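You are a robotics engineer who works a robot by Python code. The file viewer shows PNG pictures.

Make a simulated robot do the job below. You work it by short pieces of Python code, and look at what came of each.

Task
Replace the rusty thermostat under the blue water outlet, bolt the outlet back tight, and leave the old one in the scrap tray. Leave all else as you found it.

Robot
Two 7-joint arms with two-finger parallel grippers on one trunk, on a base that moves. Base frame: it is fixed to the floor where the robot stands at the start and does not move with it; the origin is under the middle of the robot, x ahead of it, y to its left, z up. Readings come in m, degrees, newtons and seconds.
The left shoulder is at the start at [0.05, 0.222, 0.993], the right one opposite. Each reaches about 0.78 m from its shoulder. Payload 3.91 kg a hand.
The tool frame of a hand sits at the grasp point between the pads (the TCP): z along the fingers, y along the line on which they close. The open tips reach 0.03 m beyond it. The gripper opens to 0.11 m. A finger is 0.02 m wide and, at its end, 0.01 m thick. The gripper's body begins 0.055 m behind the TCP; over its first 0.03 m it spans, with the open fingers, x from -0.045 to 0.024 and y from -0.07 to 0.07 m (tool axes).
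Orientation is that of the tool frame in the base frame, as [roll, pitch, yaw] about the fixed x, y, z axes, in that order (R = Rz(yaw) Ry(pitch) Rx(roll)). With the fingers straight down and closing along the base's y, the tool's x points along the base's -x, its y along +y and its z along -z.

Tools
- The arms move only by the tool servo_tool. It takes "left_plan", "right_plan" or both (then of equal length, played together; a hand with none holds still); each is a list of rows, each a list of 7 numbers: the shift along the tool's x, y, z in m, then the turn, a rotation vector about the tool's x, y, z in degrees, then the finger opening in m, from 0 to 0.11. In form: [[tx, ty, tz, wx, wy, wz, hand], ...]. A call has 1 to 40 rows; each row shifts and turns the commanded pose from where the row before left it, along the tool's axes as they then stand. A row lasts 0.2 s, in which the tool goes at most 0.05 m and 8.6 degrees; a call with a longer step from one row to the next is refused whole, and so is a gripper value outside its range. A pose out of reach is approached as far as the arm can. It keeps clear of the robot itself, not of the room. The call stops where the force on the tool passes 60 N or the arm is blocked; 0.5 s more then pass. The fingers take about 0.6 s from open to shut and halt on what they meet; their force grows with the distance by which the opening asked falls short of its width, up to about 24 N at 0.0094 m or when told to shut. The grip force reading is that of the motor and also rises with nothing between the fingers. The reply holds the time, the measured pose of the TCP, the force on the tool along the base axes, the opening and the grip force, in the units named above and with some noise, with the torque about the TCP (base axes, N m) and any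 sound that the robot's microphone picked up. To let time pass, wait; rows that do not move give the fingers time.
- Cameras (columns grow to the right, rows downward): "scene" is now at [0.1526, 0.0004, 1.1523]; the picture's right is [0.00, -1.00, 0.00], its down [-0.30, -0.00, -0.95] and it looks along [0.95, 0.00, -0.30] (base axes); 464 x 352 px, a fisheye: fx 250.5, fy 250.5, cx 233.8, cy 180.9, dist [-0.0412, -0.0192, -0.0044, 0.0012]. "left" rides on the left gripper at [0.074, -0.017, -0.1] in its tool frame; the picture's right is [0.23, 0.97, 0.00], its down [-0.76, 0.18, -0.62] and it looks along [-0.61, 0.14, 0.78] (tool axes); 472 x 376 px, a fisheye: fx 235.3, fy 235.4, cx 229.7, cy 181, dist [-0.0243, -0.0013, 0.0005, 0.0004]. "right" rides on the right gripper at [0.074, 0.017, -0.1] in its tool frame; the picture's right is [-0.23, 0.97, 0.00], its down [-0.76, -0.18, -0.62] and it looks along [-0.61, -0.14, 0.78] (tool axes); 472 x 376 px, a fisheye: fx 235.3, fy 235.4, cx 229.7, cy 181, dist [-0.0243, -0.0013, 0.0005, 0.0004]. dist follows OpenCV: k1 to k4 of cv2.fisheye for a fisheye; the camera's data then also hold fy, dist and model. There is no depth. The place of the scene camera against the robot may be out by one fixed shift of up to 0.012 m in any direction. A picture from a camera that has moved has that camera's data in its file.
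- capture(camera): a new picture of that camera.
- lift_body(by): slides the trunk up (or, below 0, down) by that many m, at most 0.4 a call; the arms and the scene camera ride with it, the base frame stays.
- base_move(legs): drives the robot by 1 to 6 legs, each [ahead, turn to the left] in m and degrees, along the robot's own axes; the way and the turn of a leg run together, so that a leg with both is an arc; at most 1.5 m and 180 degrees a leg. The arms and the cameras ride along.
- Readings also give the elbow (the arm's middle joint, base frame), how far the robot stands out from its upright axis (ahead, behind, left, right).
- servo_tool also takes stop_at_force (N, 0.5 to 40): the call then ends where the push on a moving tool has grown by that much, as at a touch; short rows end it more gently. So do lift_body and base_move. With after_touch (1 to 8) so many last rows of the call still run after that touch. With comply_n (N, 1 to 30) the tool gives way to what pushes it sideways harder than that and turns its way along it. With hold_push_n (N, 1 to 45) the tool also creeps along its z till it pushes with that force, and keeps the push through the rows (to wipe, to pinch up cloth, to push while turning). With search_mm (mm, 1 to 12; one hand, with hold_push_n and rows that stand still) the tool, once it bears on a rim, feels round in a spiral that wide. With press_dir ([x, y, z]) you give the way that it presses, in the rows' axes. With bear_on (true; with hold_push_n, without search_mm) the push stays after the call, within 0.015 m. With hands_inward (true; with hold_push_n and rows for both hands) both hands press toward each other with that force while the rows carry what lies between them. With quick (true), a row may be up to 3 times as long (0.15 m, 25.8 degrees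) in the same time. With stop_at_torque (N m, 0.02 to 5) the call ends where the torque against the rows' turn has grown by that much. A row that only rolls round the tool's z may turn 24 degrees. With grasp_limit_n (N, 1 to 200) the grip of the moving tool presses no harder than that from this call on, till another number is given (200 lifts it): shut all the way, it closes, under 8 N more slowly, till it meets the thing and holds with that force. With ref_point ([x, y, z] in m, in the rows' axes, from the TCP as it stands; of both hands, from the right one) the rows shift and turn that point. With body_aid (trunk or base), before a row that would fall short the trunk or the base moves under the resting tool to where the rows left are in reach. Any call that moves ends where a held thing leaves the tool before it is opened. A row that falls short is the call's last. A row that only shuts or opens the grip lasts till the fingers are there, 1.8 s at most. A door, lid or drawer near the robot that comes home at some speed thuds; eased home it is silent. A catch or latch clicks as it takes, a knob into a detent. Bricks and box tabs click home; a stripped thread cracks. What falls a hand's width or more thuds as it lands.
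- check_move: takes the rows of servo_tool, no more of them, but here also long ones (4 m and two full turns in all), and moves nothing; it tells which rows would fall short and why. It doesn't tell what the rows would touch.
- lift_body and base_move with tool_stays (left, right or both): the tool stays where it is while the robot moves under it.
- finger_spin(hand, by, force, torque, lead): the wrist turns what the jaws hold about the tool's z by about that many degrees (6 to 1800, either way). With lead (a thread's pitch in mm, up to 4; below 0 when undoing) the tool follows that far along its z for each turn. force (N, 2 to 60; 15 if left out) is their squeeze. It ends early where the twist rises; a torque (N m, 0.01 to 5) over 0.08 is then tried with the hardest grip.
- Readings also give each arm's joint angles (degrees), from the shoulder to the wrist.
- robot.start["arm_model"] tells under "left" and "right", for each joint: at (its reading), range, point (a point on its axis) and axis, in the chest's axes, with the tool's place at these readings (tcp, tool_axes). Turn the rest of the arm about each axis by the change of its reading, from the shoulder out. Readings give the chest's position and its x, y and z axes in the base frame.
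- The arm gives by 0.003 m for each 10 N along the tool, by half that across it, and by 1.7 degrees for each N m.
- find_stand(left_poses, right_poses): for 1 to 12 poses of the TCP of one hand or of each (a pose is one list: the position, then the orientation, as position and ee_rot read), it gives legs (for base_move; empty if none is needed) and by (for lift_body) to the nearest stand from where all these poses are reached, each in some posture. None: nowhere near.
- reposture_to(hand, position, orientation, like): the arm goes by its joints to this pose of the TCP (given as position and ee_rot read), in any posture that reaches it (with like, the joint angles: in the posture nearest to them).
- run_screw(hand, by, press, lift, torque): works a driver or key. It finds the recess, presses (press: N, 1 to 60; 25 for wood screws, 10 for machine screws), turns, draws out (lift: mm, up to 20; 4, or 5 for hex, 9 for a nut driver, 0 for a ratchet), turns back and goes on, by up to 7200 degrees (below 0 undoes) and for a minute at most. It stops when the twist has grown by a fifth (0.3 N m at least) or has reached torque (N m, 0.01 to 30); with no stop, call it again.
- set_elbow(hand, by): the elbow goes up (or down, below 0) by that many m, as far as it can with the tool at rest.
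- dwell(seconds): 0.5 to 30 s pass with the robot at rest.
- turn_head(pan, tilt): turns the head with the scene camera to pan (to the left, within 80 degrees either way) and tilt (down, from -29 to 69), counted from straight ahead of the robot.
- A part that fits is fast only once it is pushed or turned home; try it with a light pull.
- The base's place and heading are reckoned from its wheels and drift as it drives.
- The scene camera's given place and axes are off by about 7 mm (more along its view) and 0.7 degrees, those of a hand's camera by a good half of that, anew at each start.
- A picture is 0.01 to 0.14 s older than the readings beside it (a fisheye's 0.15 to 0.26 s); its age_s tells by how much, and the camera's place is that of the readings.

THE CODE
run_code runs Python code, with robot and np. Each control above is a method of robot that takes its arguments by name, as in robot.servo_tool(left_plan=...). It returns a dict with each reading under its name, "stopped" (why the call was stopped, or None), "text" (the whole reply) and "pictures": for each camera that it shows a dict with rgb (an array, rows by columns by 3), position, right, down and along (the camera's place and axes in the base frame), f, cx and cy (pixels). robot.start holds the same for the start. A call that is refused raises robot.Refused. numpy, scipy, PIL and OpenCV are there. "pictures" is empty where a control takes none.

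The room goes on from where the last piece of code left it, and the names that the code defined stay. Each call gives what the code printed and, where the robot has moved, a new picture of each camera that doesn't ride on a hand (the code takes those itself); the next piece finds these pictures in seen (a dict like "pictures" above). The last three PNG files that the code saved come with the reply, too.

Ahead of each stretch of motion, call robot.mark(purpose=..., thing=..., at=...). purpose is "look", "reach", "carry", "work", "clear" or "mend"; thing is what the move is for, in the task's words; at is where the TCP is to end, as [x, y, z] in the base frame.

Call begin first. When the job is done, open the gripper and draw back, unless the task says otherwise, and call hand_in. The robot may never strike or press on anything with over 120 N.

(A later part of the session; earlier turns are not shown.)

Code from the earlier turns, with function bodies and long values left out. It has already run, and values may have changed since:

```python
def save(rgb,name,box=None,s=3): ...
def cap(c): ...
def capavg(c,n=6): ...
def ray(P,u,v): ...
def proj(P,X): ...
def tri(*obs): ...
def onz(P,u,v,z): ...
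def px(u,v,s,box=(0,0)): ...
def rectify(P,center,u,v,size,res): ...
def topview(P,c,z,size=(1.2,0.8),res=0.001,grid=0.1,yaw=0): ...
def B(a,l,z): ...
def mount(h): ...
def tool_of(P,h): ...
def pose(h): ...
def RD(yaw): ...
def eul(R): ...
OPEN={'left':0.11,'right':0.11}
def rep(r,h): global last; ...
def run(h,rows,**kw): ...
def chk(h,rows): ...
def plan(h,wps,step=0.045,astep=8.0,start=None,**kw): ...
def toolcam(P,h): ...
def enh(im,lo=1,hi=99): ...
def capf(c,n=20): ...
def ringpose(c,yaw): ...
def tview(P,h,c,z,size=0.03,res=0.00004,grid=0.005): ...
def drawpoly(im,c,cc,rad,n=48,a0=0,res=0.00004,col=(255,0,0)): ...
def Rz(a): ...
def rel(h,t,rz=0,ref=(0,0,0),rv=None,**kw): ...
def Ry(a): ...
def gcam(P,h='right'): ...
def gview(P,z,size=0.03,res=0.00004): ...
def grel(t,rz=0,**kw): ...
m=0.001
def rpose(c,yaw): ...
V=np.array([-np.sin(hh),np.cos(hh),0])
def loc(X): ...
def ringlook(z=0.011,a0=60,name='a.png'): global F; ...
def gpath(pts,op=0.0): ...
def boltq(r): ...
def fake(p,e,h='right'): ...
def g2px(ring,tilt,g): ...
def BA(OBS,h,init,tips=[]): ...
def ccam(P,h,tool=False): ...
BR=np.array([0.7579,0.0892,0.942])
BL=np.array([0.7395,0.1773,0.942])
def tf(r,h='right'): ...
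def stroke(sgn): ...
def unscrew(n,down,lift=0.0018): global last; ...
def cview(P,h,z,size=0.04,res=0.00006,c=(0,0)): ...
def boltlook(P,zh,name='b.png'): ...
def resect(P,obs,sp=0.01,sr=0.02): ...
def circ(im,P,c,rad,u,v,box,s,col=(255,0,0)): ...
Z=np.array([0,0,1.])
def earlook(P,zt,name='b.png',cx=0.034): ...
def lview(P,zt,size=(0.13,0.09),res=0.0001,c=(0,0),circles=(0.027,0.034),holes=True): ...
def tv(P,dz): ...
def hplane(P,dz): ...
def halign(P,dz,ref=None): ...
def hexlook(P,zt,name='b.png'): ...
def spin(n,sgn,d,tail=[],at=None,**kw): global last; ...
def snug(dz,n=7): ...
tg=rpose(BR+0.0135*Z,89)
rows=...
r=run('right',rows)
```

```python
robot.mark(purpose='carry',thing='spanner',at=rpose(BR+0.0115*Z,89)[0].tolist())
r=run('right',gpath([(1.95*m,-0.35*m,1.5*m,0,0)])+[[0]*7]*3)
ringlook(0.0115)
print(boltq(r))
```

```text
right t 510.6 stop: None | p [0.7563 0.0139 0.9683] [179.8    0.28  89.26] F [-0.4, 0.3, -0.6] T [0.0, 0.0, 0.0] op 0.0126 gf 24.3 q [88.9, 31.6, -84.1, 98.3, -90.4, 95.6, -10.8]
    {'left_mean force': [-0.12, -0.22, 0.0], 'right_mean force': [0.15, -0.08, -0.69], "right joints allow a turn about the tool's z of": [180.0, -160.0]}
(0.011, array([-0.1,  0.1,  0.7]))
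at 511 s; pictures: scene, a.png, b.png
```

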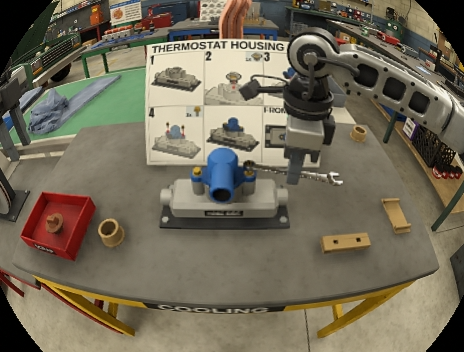

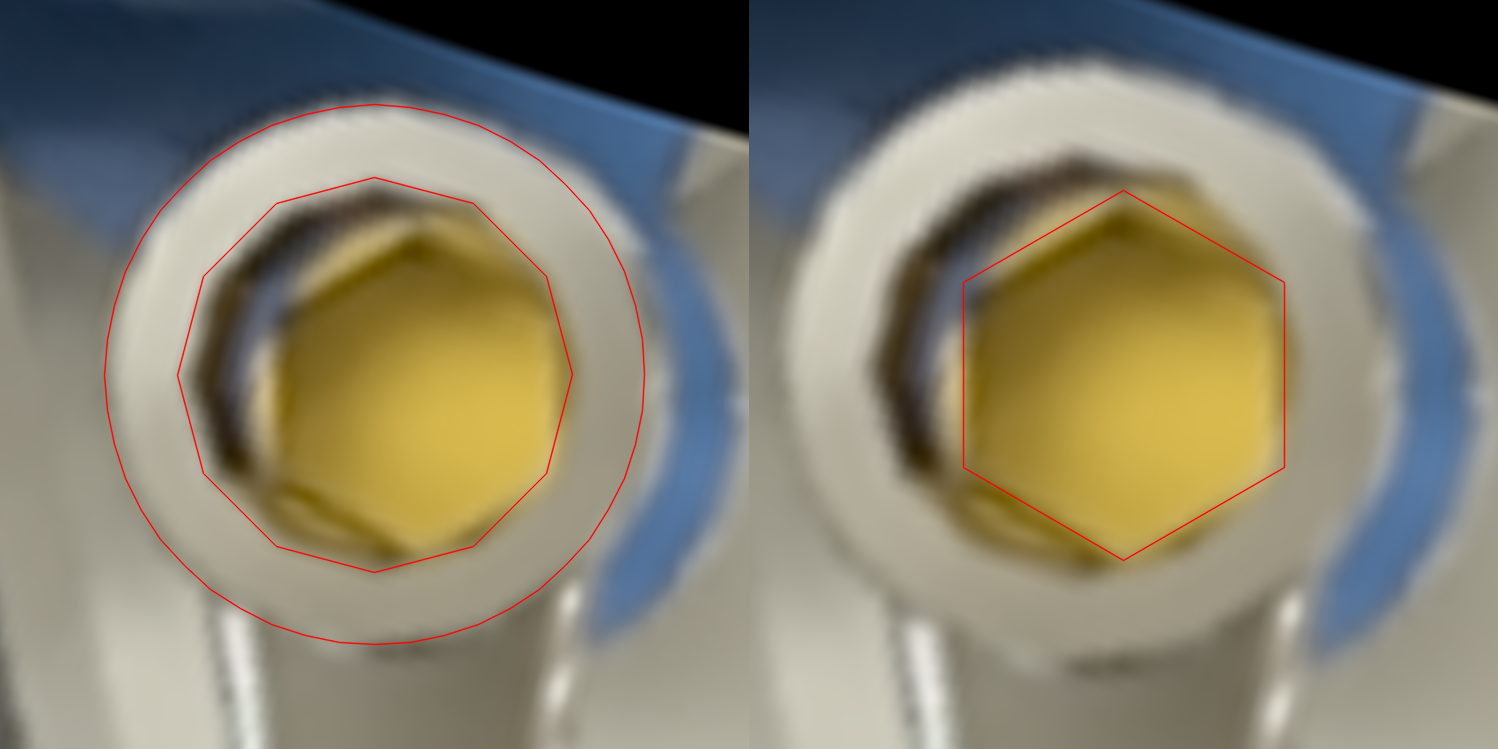

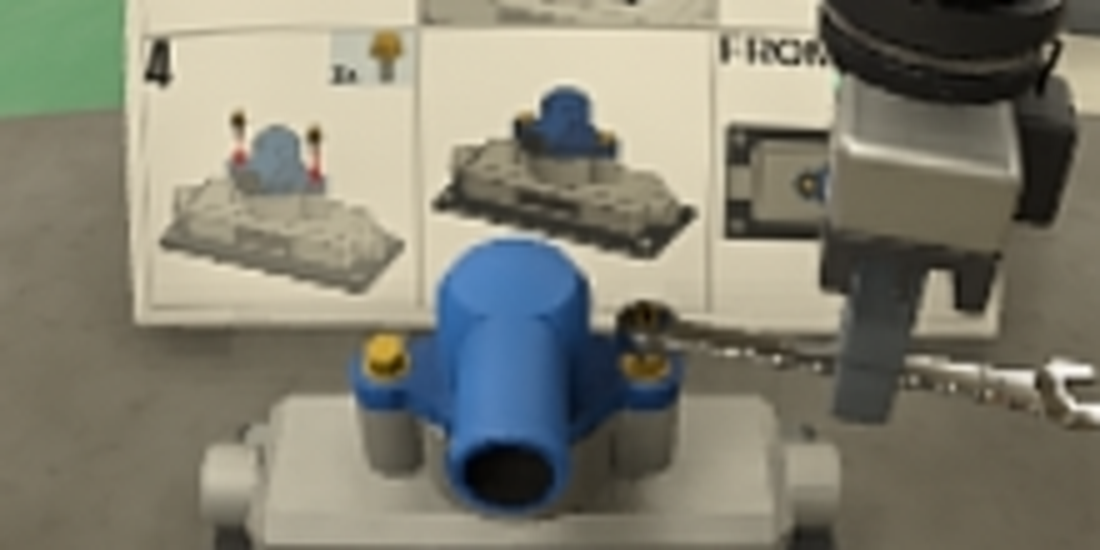

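```python
robot.mark(purpose='carry',thing='spanner',at=rpose(BR+0.001*Z,89)[0].tolist())
r=run('right',gpath([(-0.45*m,-0.1*m,z*m,0,0) for z in (1,3,5.5,8,10.3)])+[[0]*7]*3)
ringlook(0.0015)
print(boltq(r))
```

```text
right t 512.3 stop: None | p [0.7572 0.0149 0.9582] [1.7982e+02 1.6000e-01 8.9440e+01] F [-0.4, -0.8, 0.5] T [0.1, 0.03, 0.08] op 0.0126 gf 24.1 q [87.8, 31.9, -84.6, 98.4, -91.5, 94.5, -11.1]
    {'left_mean force': [0.11, 0.02, 0.06], 'right_mean force': [-0.4, -0.31, 0.47], "right joints allow a turn about the tool's z of": [180.0, -160.0]}
(0.05, array([-0.3, -0.4, -0.5]))
at 512 s; pictures: scene, a.png, b.png
```

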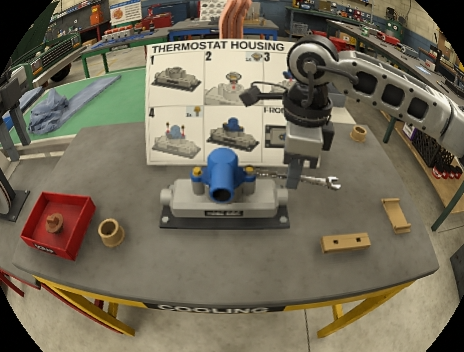

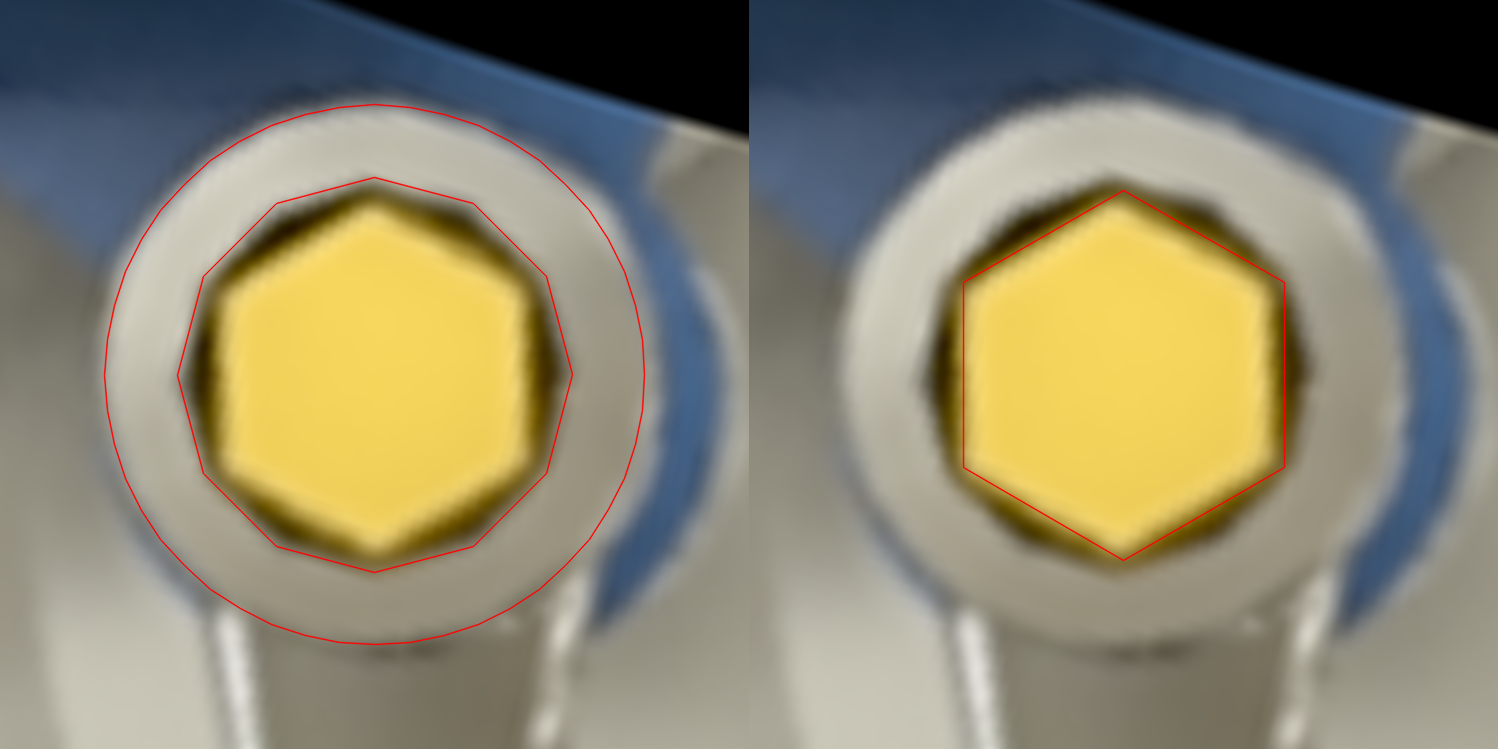

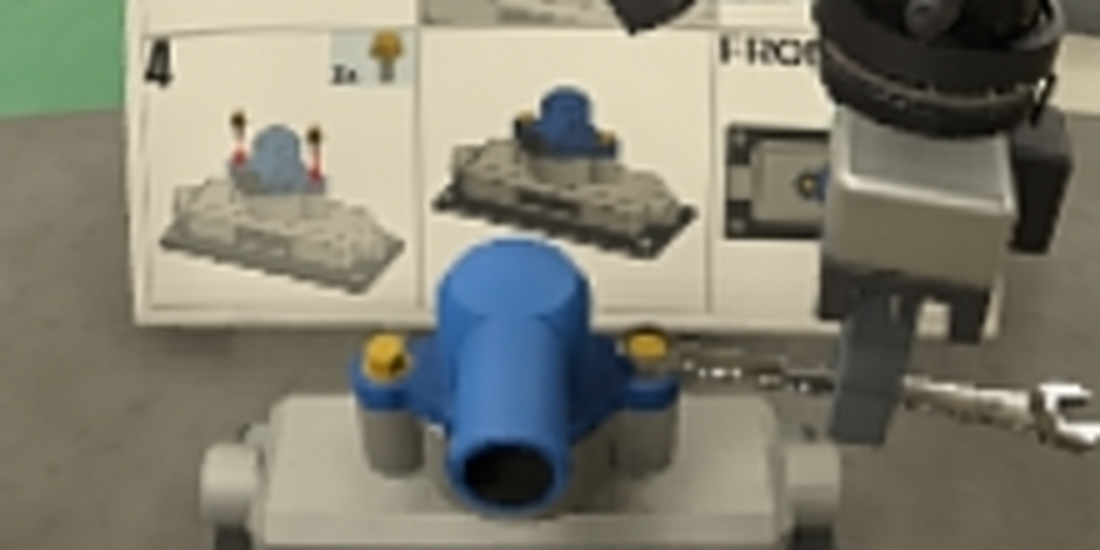

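```python
robot.mark(purpose='work',thing='right bolt',at=rpose(BR+0.001*Z,67.5)[0].tolist())
rows=gpath([(0,0,0,a,0) for a in (2,5,8,11,14,17,19.5,21.5)])+[[0]*7]*3
r=run('right',rows,stop_at_force=10)
ringlook(0.0015)
print(boltq(r),r.get('heard'))
```

```text
right t 514.4 stop: stopped in row 8 (right hand): the force on the tool changed by as much as was asked; the commanded pose now lies on the row's line, as far along as the tool got | p [0.7379 0.0167 0.9584] [ 1.7914e+02 -6.0000e-02  7.3750e+01] F [-2.2, 1.4, -0.5] T [-0.06, 0.02, 0.25] op 0.0129 gf 23.6 q [87.6, 32.2, -84.4, 103.0, -91.8, 94.8, 8.7]
    {"right joints allow a turn about the tool's z of": [160.0, -180.0], 'stopped in row 8 (right hand)': "the force on the tool changed by as much as was asked; the commanded pose now lies on the row's line, as far along as the tool got"}
(0.06, array([ 0.7, -2.5,  0.5])) None
at 514 s; pictures: scene, a.png, b.png
```

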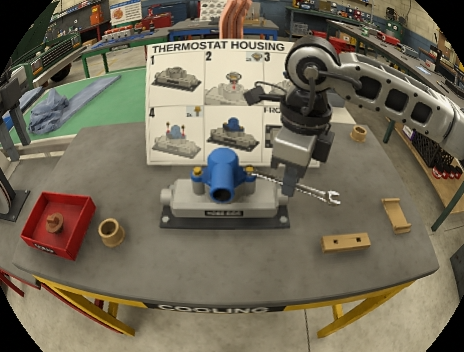

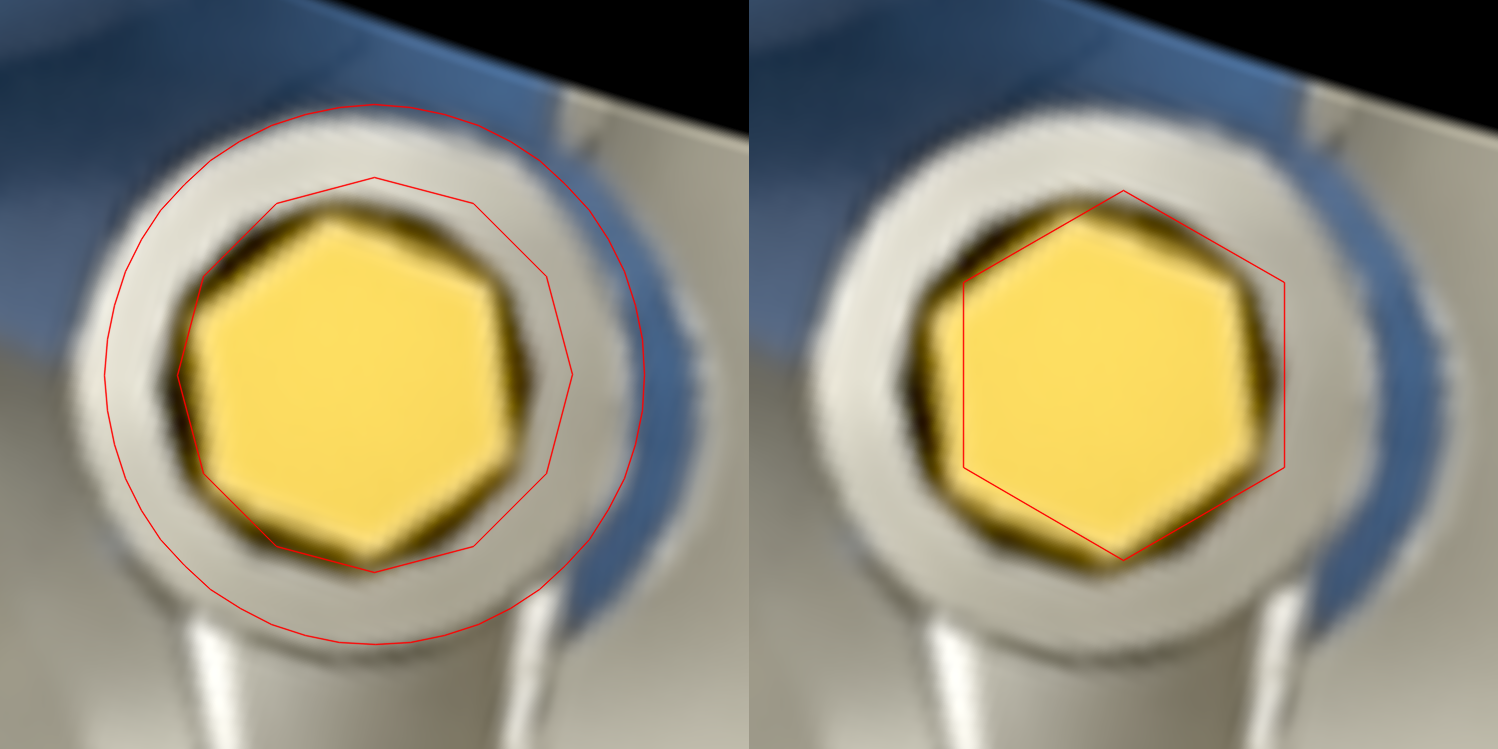

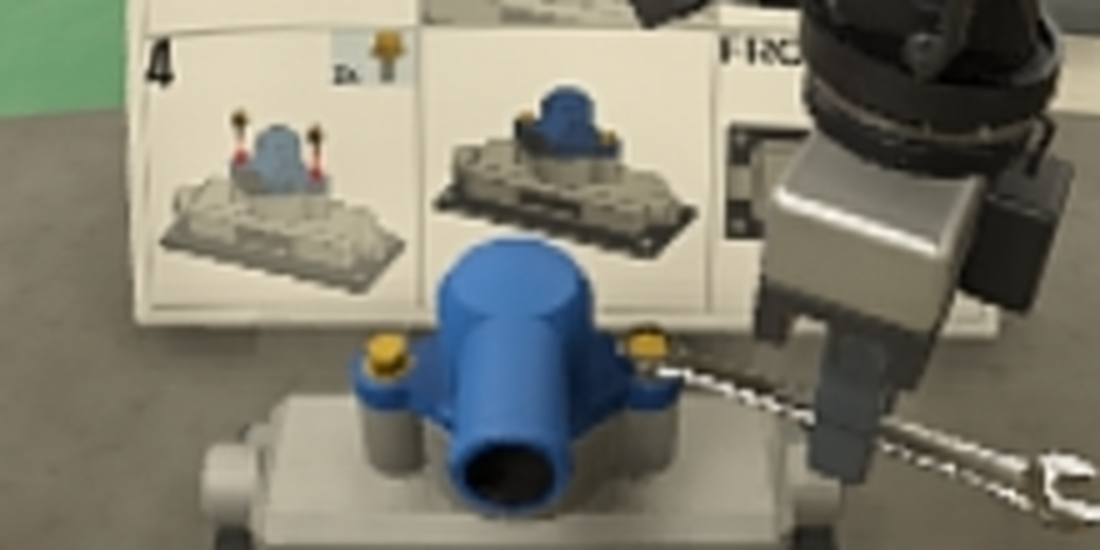

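```python
robot.mark(purpose='clear',thing='right bolt',at=rpose(BR+0.02*Z,78.5)[0].tolist())
r=run('right',gpath([(0,-0.8*m,0,-3,0),(0,-1.1*m,-0.5*m,-5,0),(0,-1.1*m,-2*m,-5,0),(0,-1.1*m,-5*m,-5,0),(0,-1.1*m,-10*m,-5,0),(0,-1.1*m,-20*m,-5,0)]))
ringlook(0.02)
print(boltq(r),r.get('heard'))
```

```text
right t 515.9 stop: None | p [0.7421 0.0148 0.9773] [179.01  -0.25  78.22] F [-0.1, -0.4, 0.0] T [0.03, 0.01, 0.02] op 0.013 gf 24.0 q [89.6, 32.2, -82.9, 102.0, -90.0, 96.7, 3.3]
    {"right joints allow a turn about the tool's z of": [170.0, -170.0]}
(0.019, array([-0.4, -0. , -0. ])) None
at 516 s; pictures: scene, a.png, b.png
```

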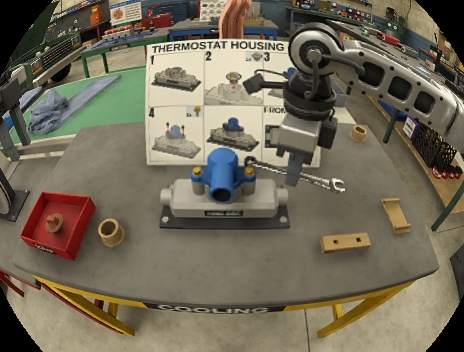

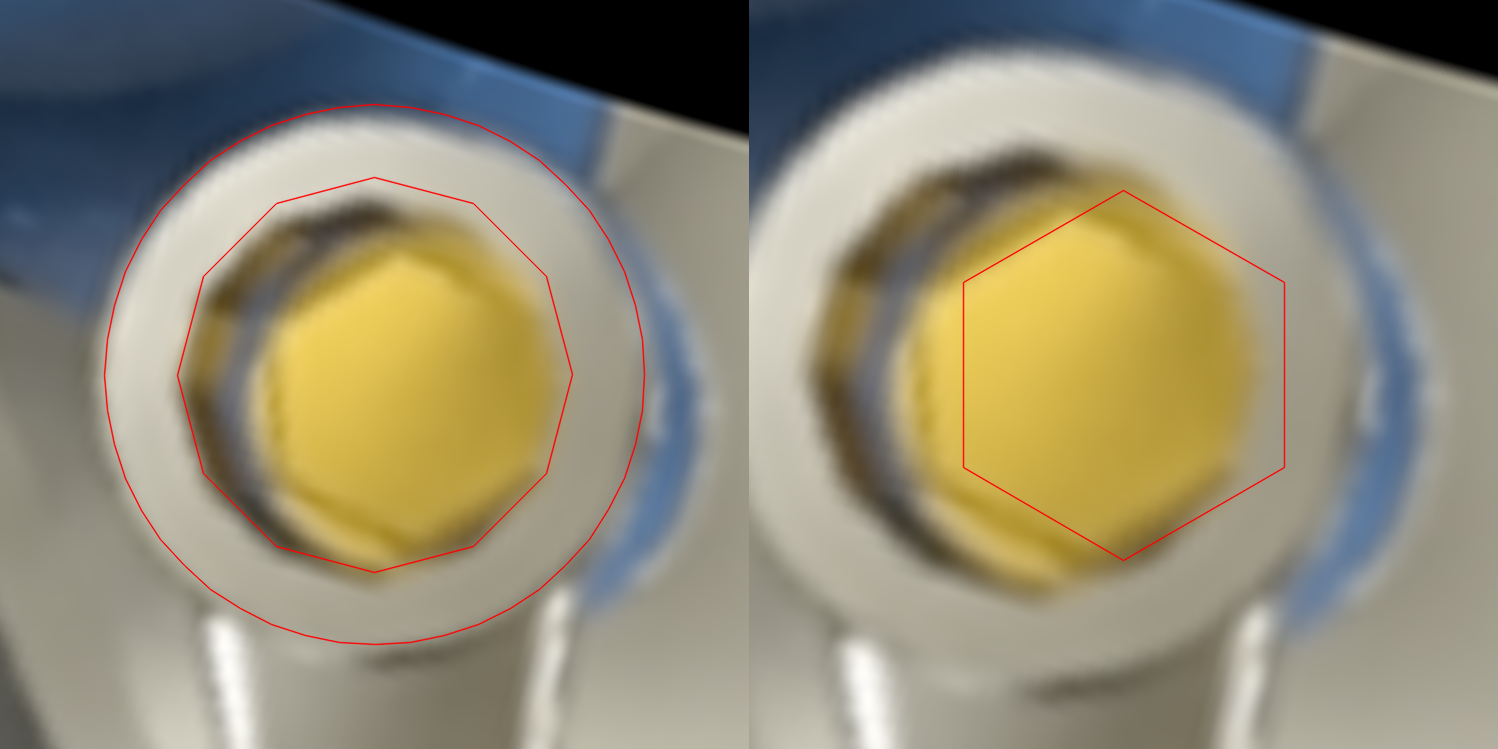

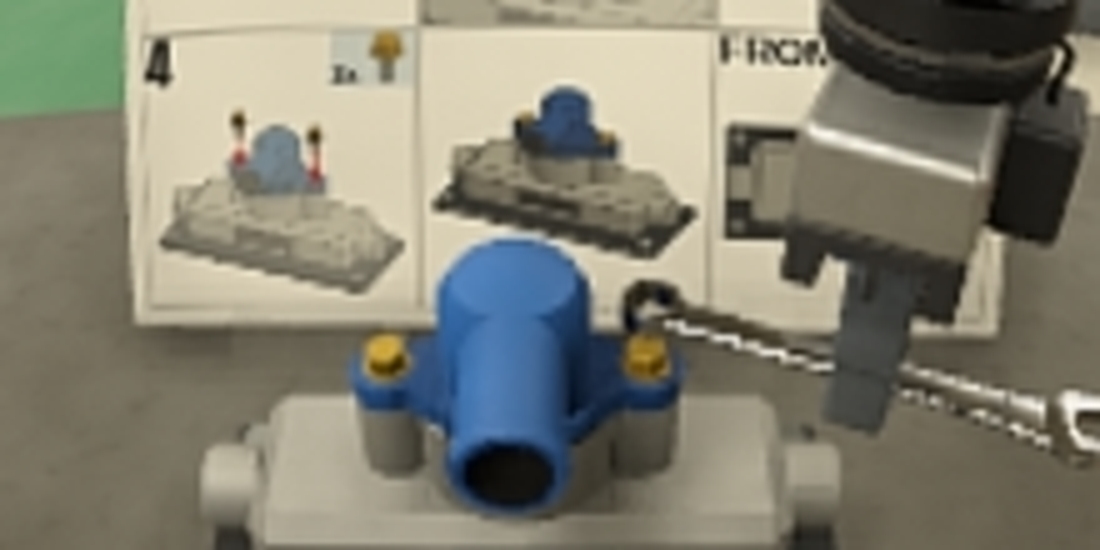

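```python
p,R=pose('right')
G=np.array([0.7878,-0.2549,0.8744])
robot.mark(purpose='carry',thing='spanner',at=G.tolist())
rows=plan('right',[(p+0.025*Z-0.02*V,84),((0.775,-0.12,0.99),135),(G+0.06*Z,191.8),(G+0.008*Z,191.8)],step=0.028,astep=6.5,blend=0.025,hold=3)
chk('right',rows)
r=run('right',rows)
P=capavg('right',10);save(P['rgb'],'a.png',None,s=2)
print(pose('right')[0])
```

```text
24 every row is in reach
right t 520.8 stop: None | p [ 0.7881 -0.2546  0.8855] [-1.7985e+02 -1.0000e-02 -1.6835e+02] F [0.2, -0.4, -1.2] T [0.0, -0.01, 0.0] op 0.013 gf 24.2 q [77.7, 71.3, -85.7, 100.1, -95.3, 83.5, -150.9]
    {'left_mean force': [0.03, -0.38, 0.01], 'right_mean force': [0.4, -0.09, -1.17], "right joints allow a turn about the tool's z of": [320.0, -20.0]}
[ 0.78810732 -0.25455903  0.88553463]
at 521 s; pictures: scene, a.png
```

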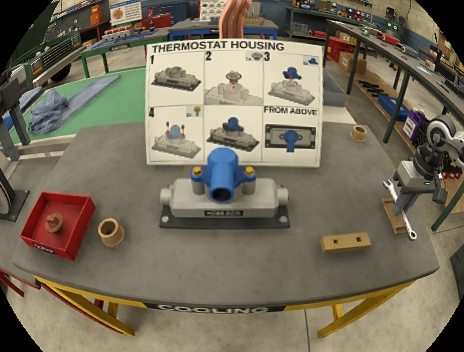

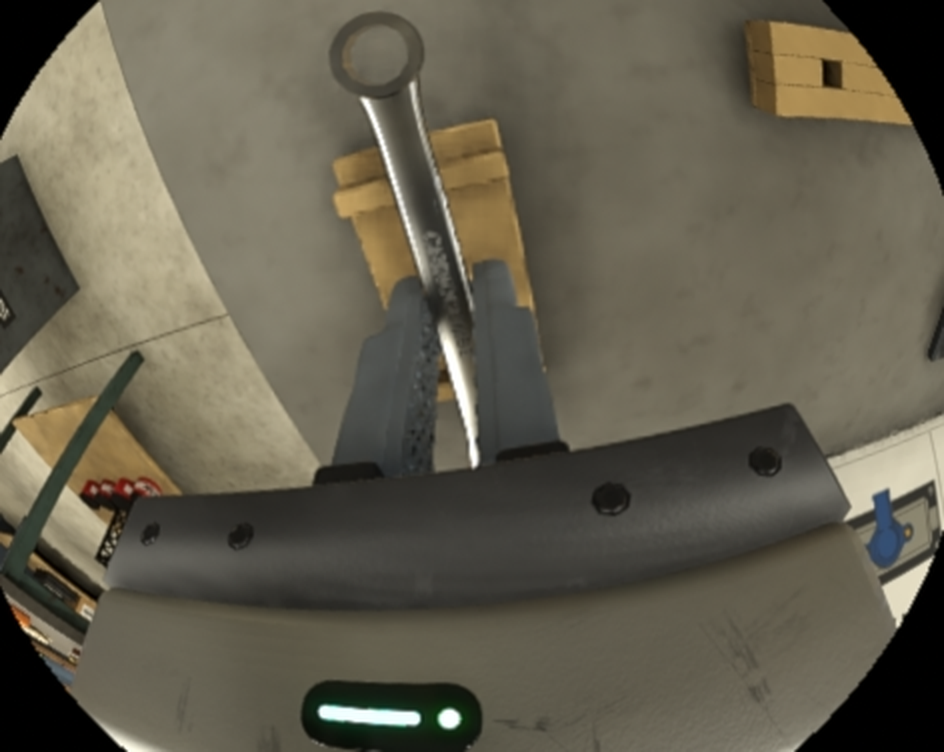

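```python
robot.mark(purpose='carry',thing='spanner',at=G.tolist())
r=run('right',[[0,0,0.003,0,0,0,0]]*2+[[0,0,0.002,0,0,0,0]]*4,stop_at_force=3)
P=capavg('right',10);save(P['rgb'],'a.png',None,s=2)
print(pose('right')[0])
```

```text
right t 522.6 stop: stopped in row 6 (right hand): the force on the tool changed by as much as was asked; the commanded pose now lies on the row's line, as far along as the tool got | p [ 0.7897 -0.2539  0.8732] [-1.7991e+02 -1.0000e-01 -1.6834e+02] F [-1.0, -1.1, 1.7] T [0.02, 0.03, 0.01] op 0.013 gf 23.4 q [76.4, 70.8, -86.2, 99.4, -96.0, 82.0, -150.9]
    {"right joints allow a turn about the tool's z of": [320.0, -20.0], 'stopped in row 6 (right hand)': "the force on the tool changed by as much as was asked; the commanded pose now lies on the row's line, as far along as the tool got"}
[ 0.78973745 -0.25387622  0.87320387]
at 523 s; pictures: scene, a.png
```

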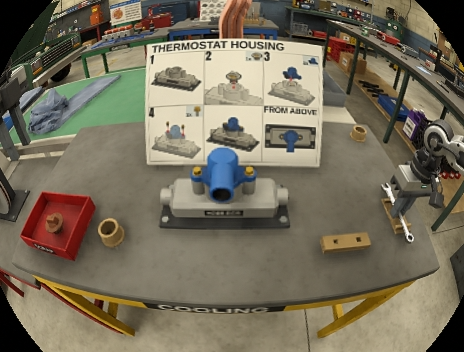

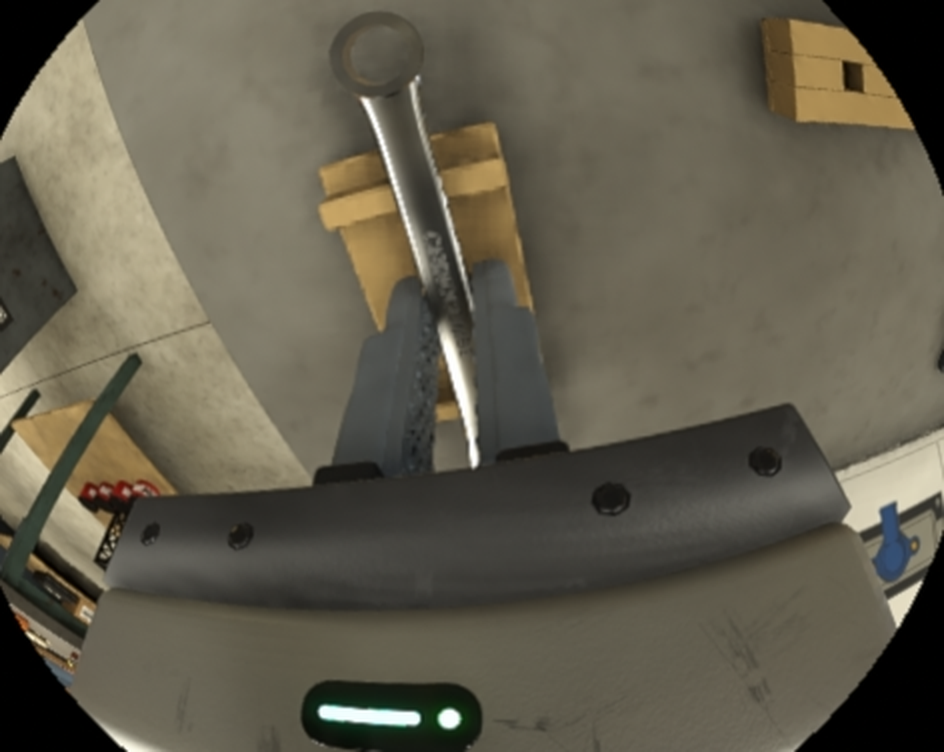

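```python
p,R=pose('right')
end=np.array([0.72,-0.29,1.06])
robot.mark(purpose='clear',thing='spanner',at=end.tolist())
OPEN['right']=0.026
rows=[[0,0,-0.0007,0,0,0,0.026],[0,0,0,0,0,0,0.026]]+plan('right',[(p+0.08*Z,191.8),(end,185)],op=0.07,opfrac=(0.3,0.9),step=0.035,hold=2)
chk('right',rows)
r=run('right',rows)
S=capavg('scene',20);save(S['rgb'],'a.png',(0,100,464,300),s=3)
save(S['rgb'],'b.png',(150,135,300,240),s=7)
L=capavg('left',10);Pp=capavg('right',10);save(np.hstack([L['rgb'],Pp['rgb']]),'c.png',None,s=2)
print(r['text'])
```

```text
12 every row is in reach
right t 525.3 stop: None | p [ 0.7183 -0.29    1.0614] [-1.7985e+02 -1.7000e-01 -1.7476e+02] F [-0.3, 0.7, -0.3] T [0.0, 0.0, -0.01] op 0.0701 gf 0.1 q [93.7, 82.5, -70.3, 111.1, -80.7, 111.8, -142.8]
    {'left_mean force': [0.05, -0.18, 0.35], 'right_mean force': [-0.3, -0.01, -0.1], "right joints allow a turn about the tool's z of": [310.0, -30.0]}
clock: 525.3
left_position: [0.6008, 0.4422, 1.0964]
left_ee_rot: [179.7, 0.2, 102.2]
left_contact_force: [-0.8, 0.2, 0.7]
left_mean force: [0.05, -0.18, 0.35]
left_wrist_torque: [0.04, 0.02, 0.01]
left_opening: 0.0285
left_gripper_force: 0.1
left_joint angles: [127.6, 69.8, -105.2, 106.6, 108.1, -105.3, -52.1]
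left_elbow: [0.3443, 0.5443, 1.2018]
right_position: [0.7173, -0.2875, 1.0631]
right_ee_rot: [-179.8, -0.2, -174.7]
right_contact_force: [-0.3, 0.7, -0.3]
right_mean force: [-0.3, -0.01, -0.1]
right_wrist_torque: [0.0, 0.0, -0.01]
right_opening: 0.0701
right_gripper_force: 0.1
right_joint angles: [93.7, 82.5, -70.3, 111.1, -80.7, 111.8, -142.8]
right_elbow: [0.5077, -0.4537, 1.1409]
right joints allow a turn about the tool's z of: [310.0, -30.0]
trunk travel left (down, up): [-0.375, 0.108]
robot x, y, heading: [0.3005, 0.0301, 12.0]
stands out: [0.436, 0.293, 0.56, 0.576]
chest position: [0.2991, 0.0284, 1.1328]
chest axes: [[0.9787, 0.2054, 0.0], [-0.2054, 0.9787, 0.0], [0.0, 0.0, 1.0]]
head pan, tilt: [-0.1, 45.0]
at 525 s; pictures: scene, a.png, b.png, c.png
```

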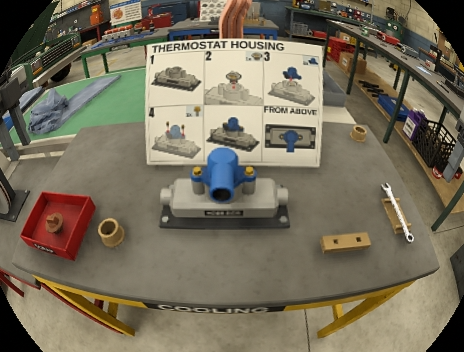

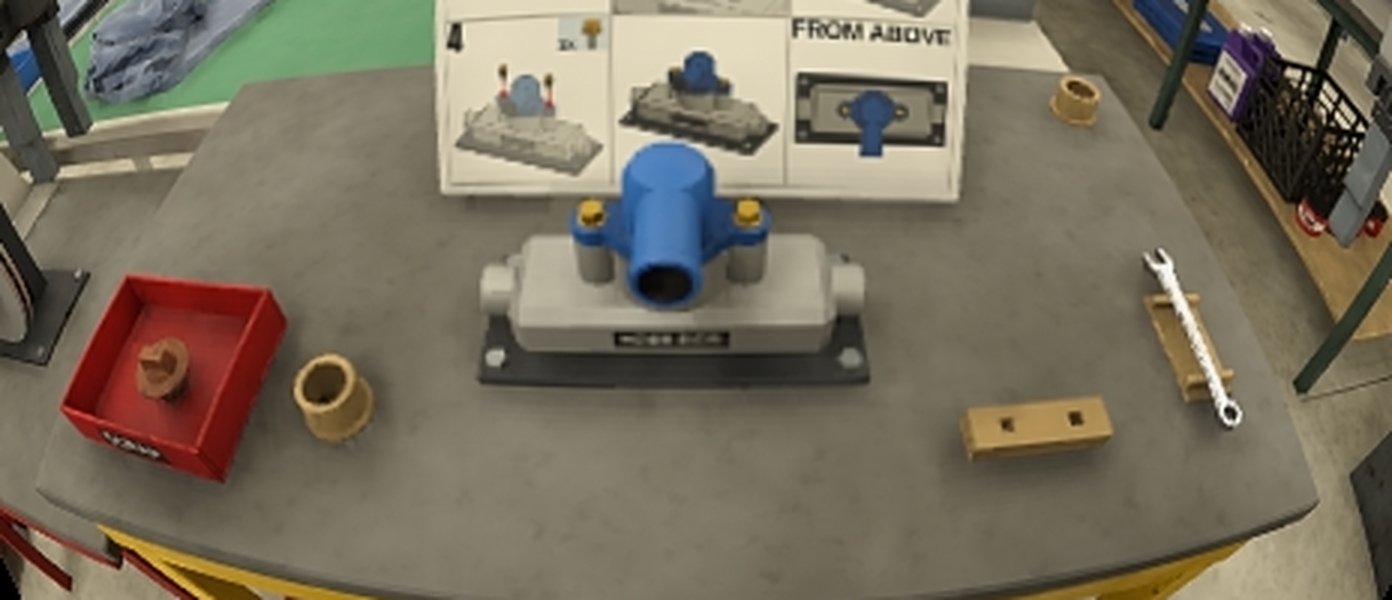

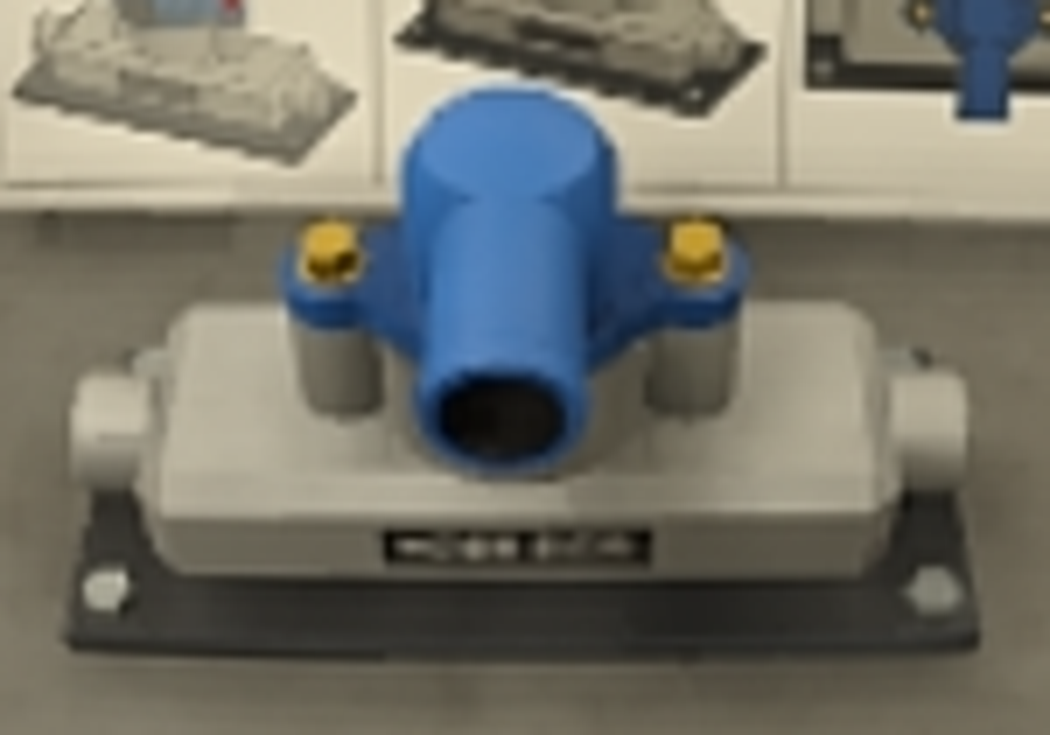

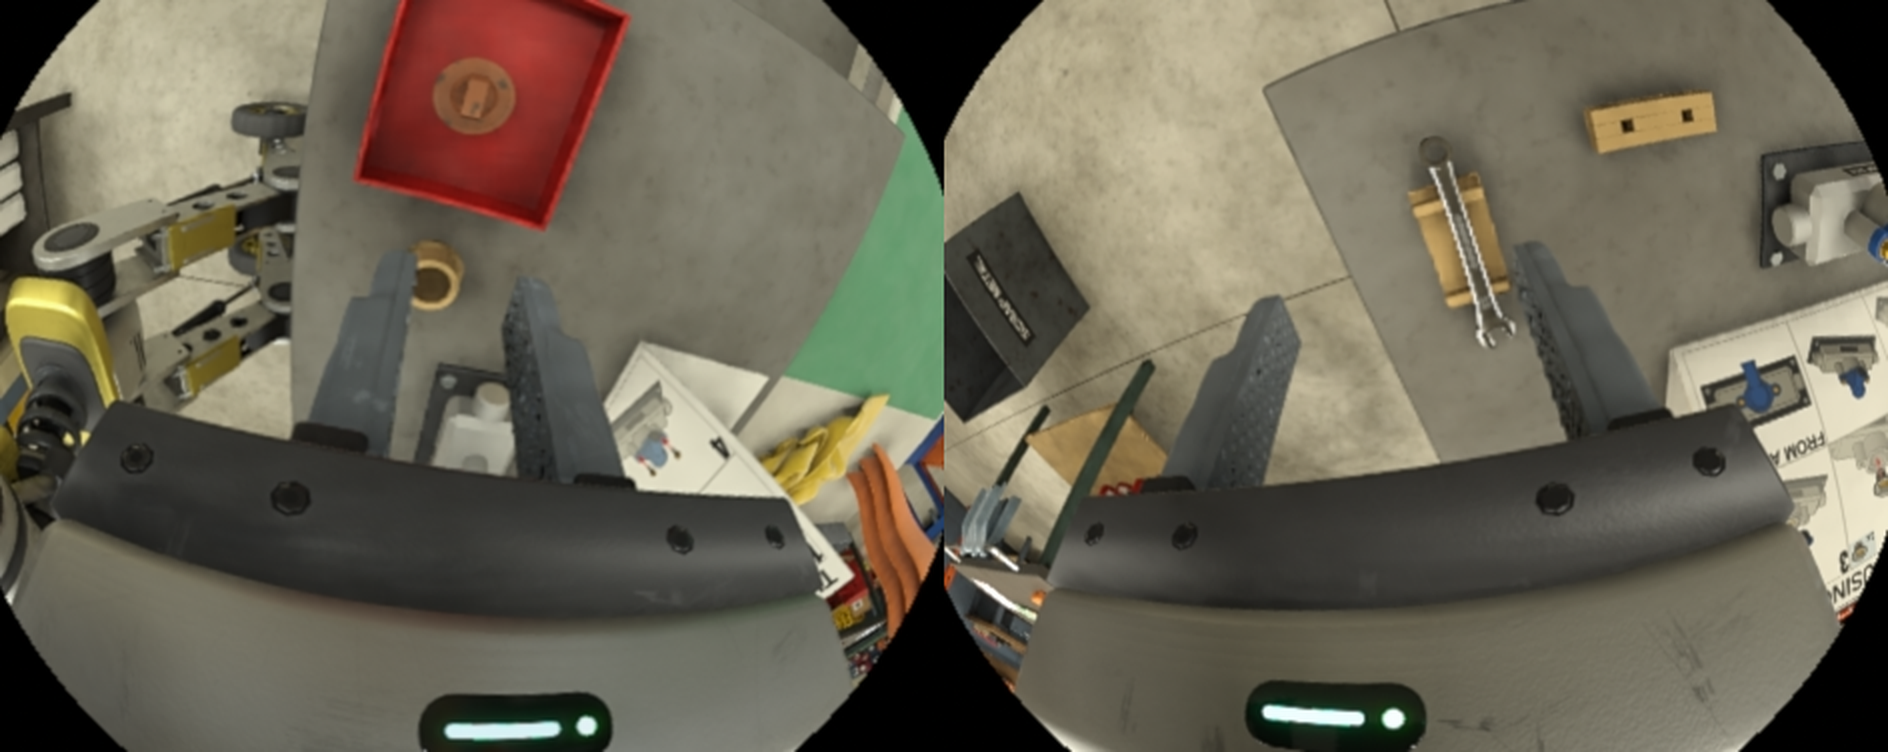

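Request:
hand_in()

```text
Handed in.
```

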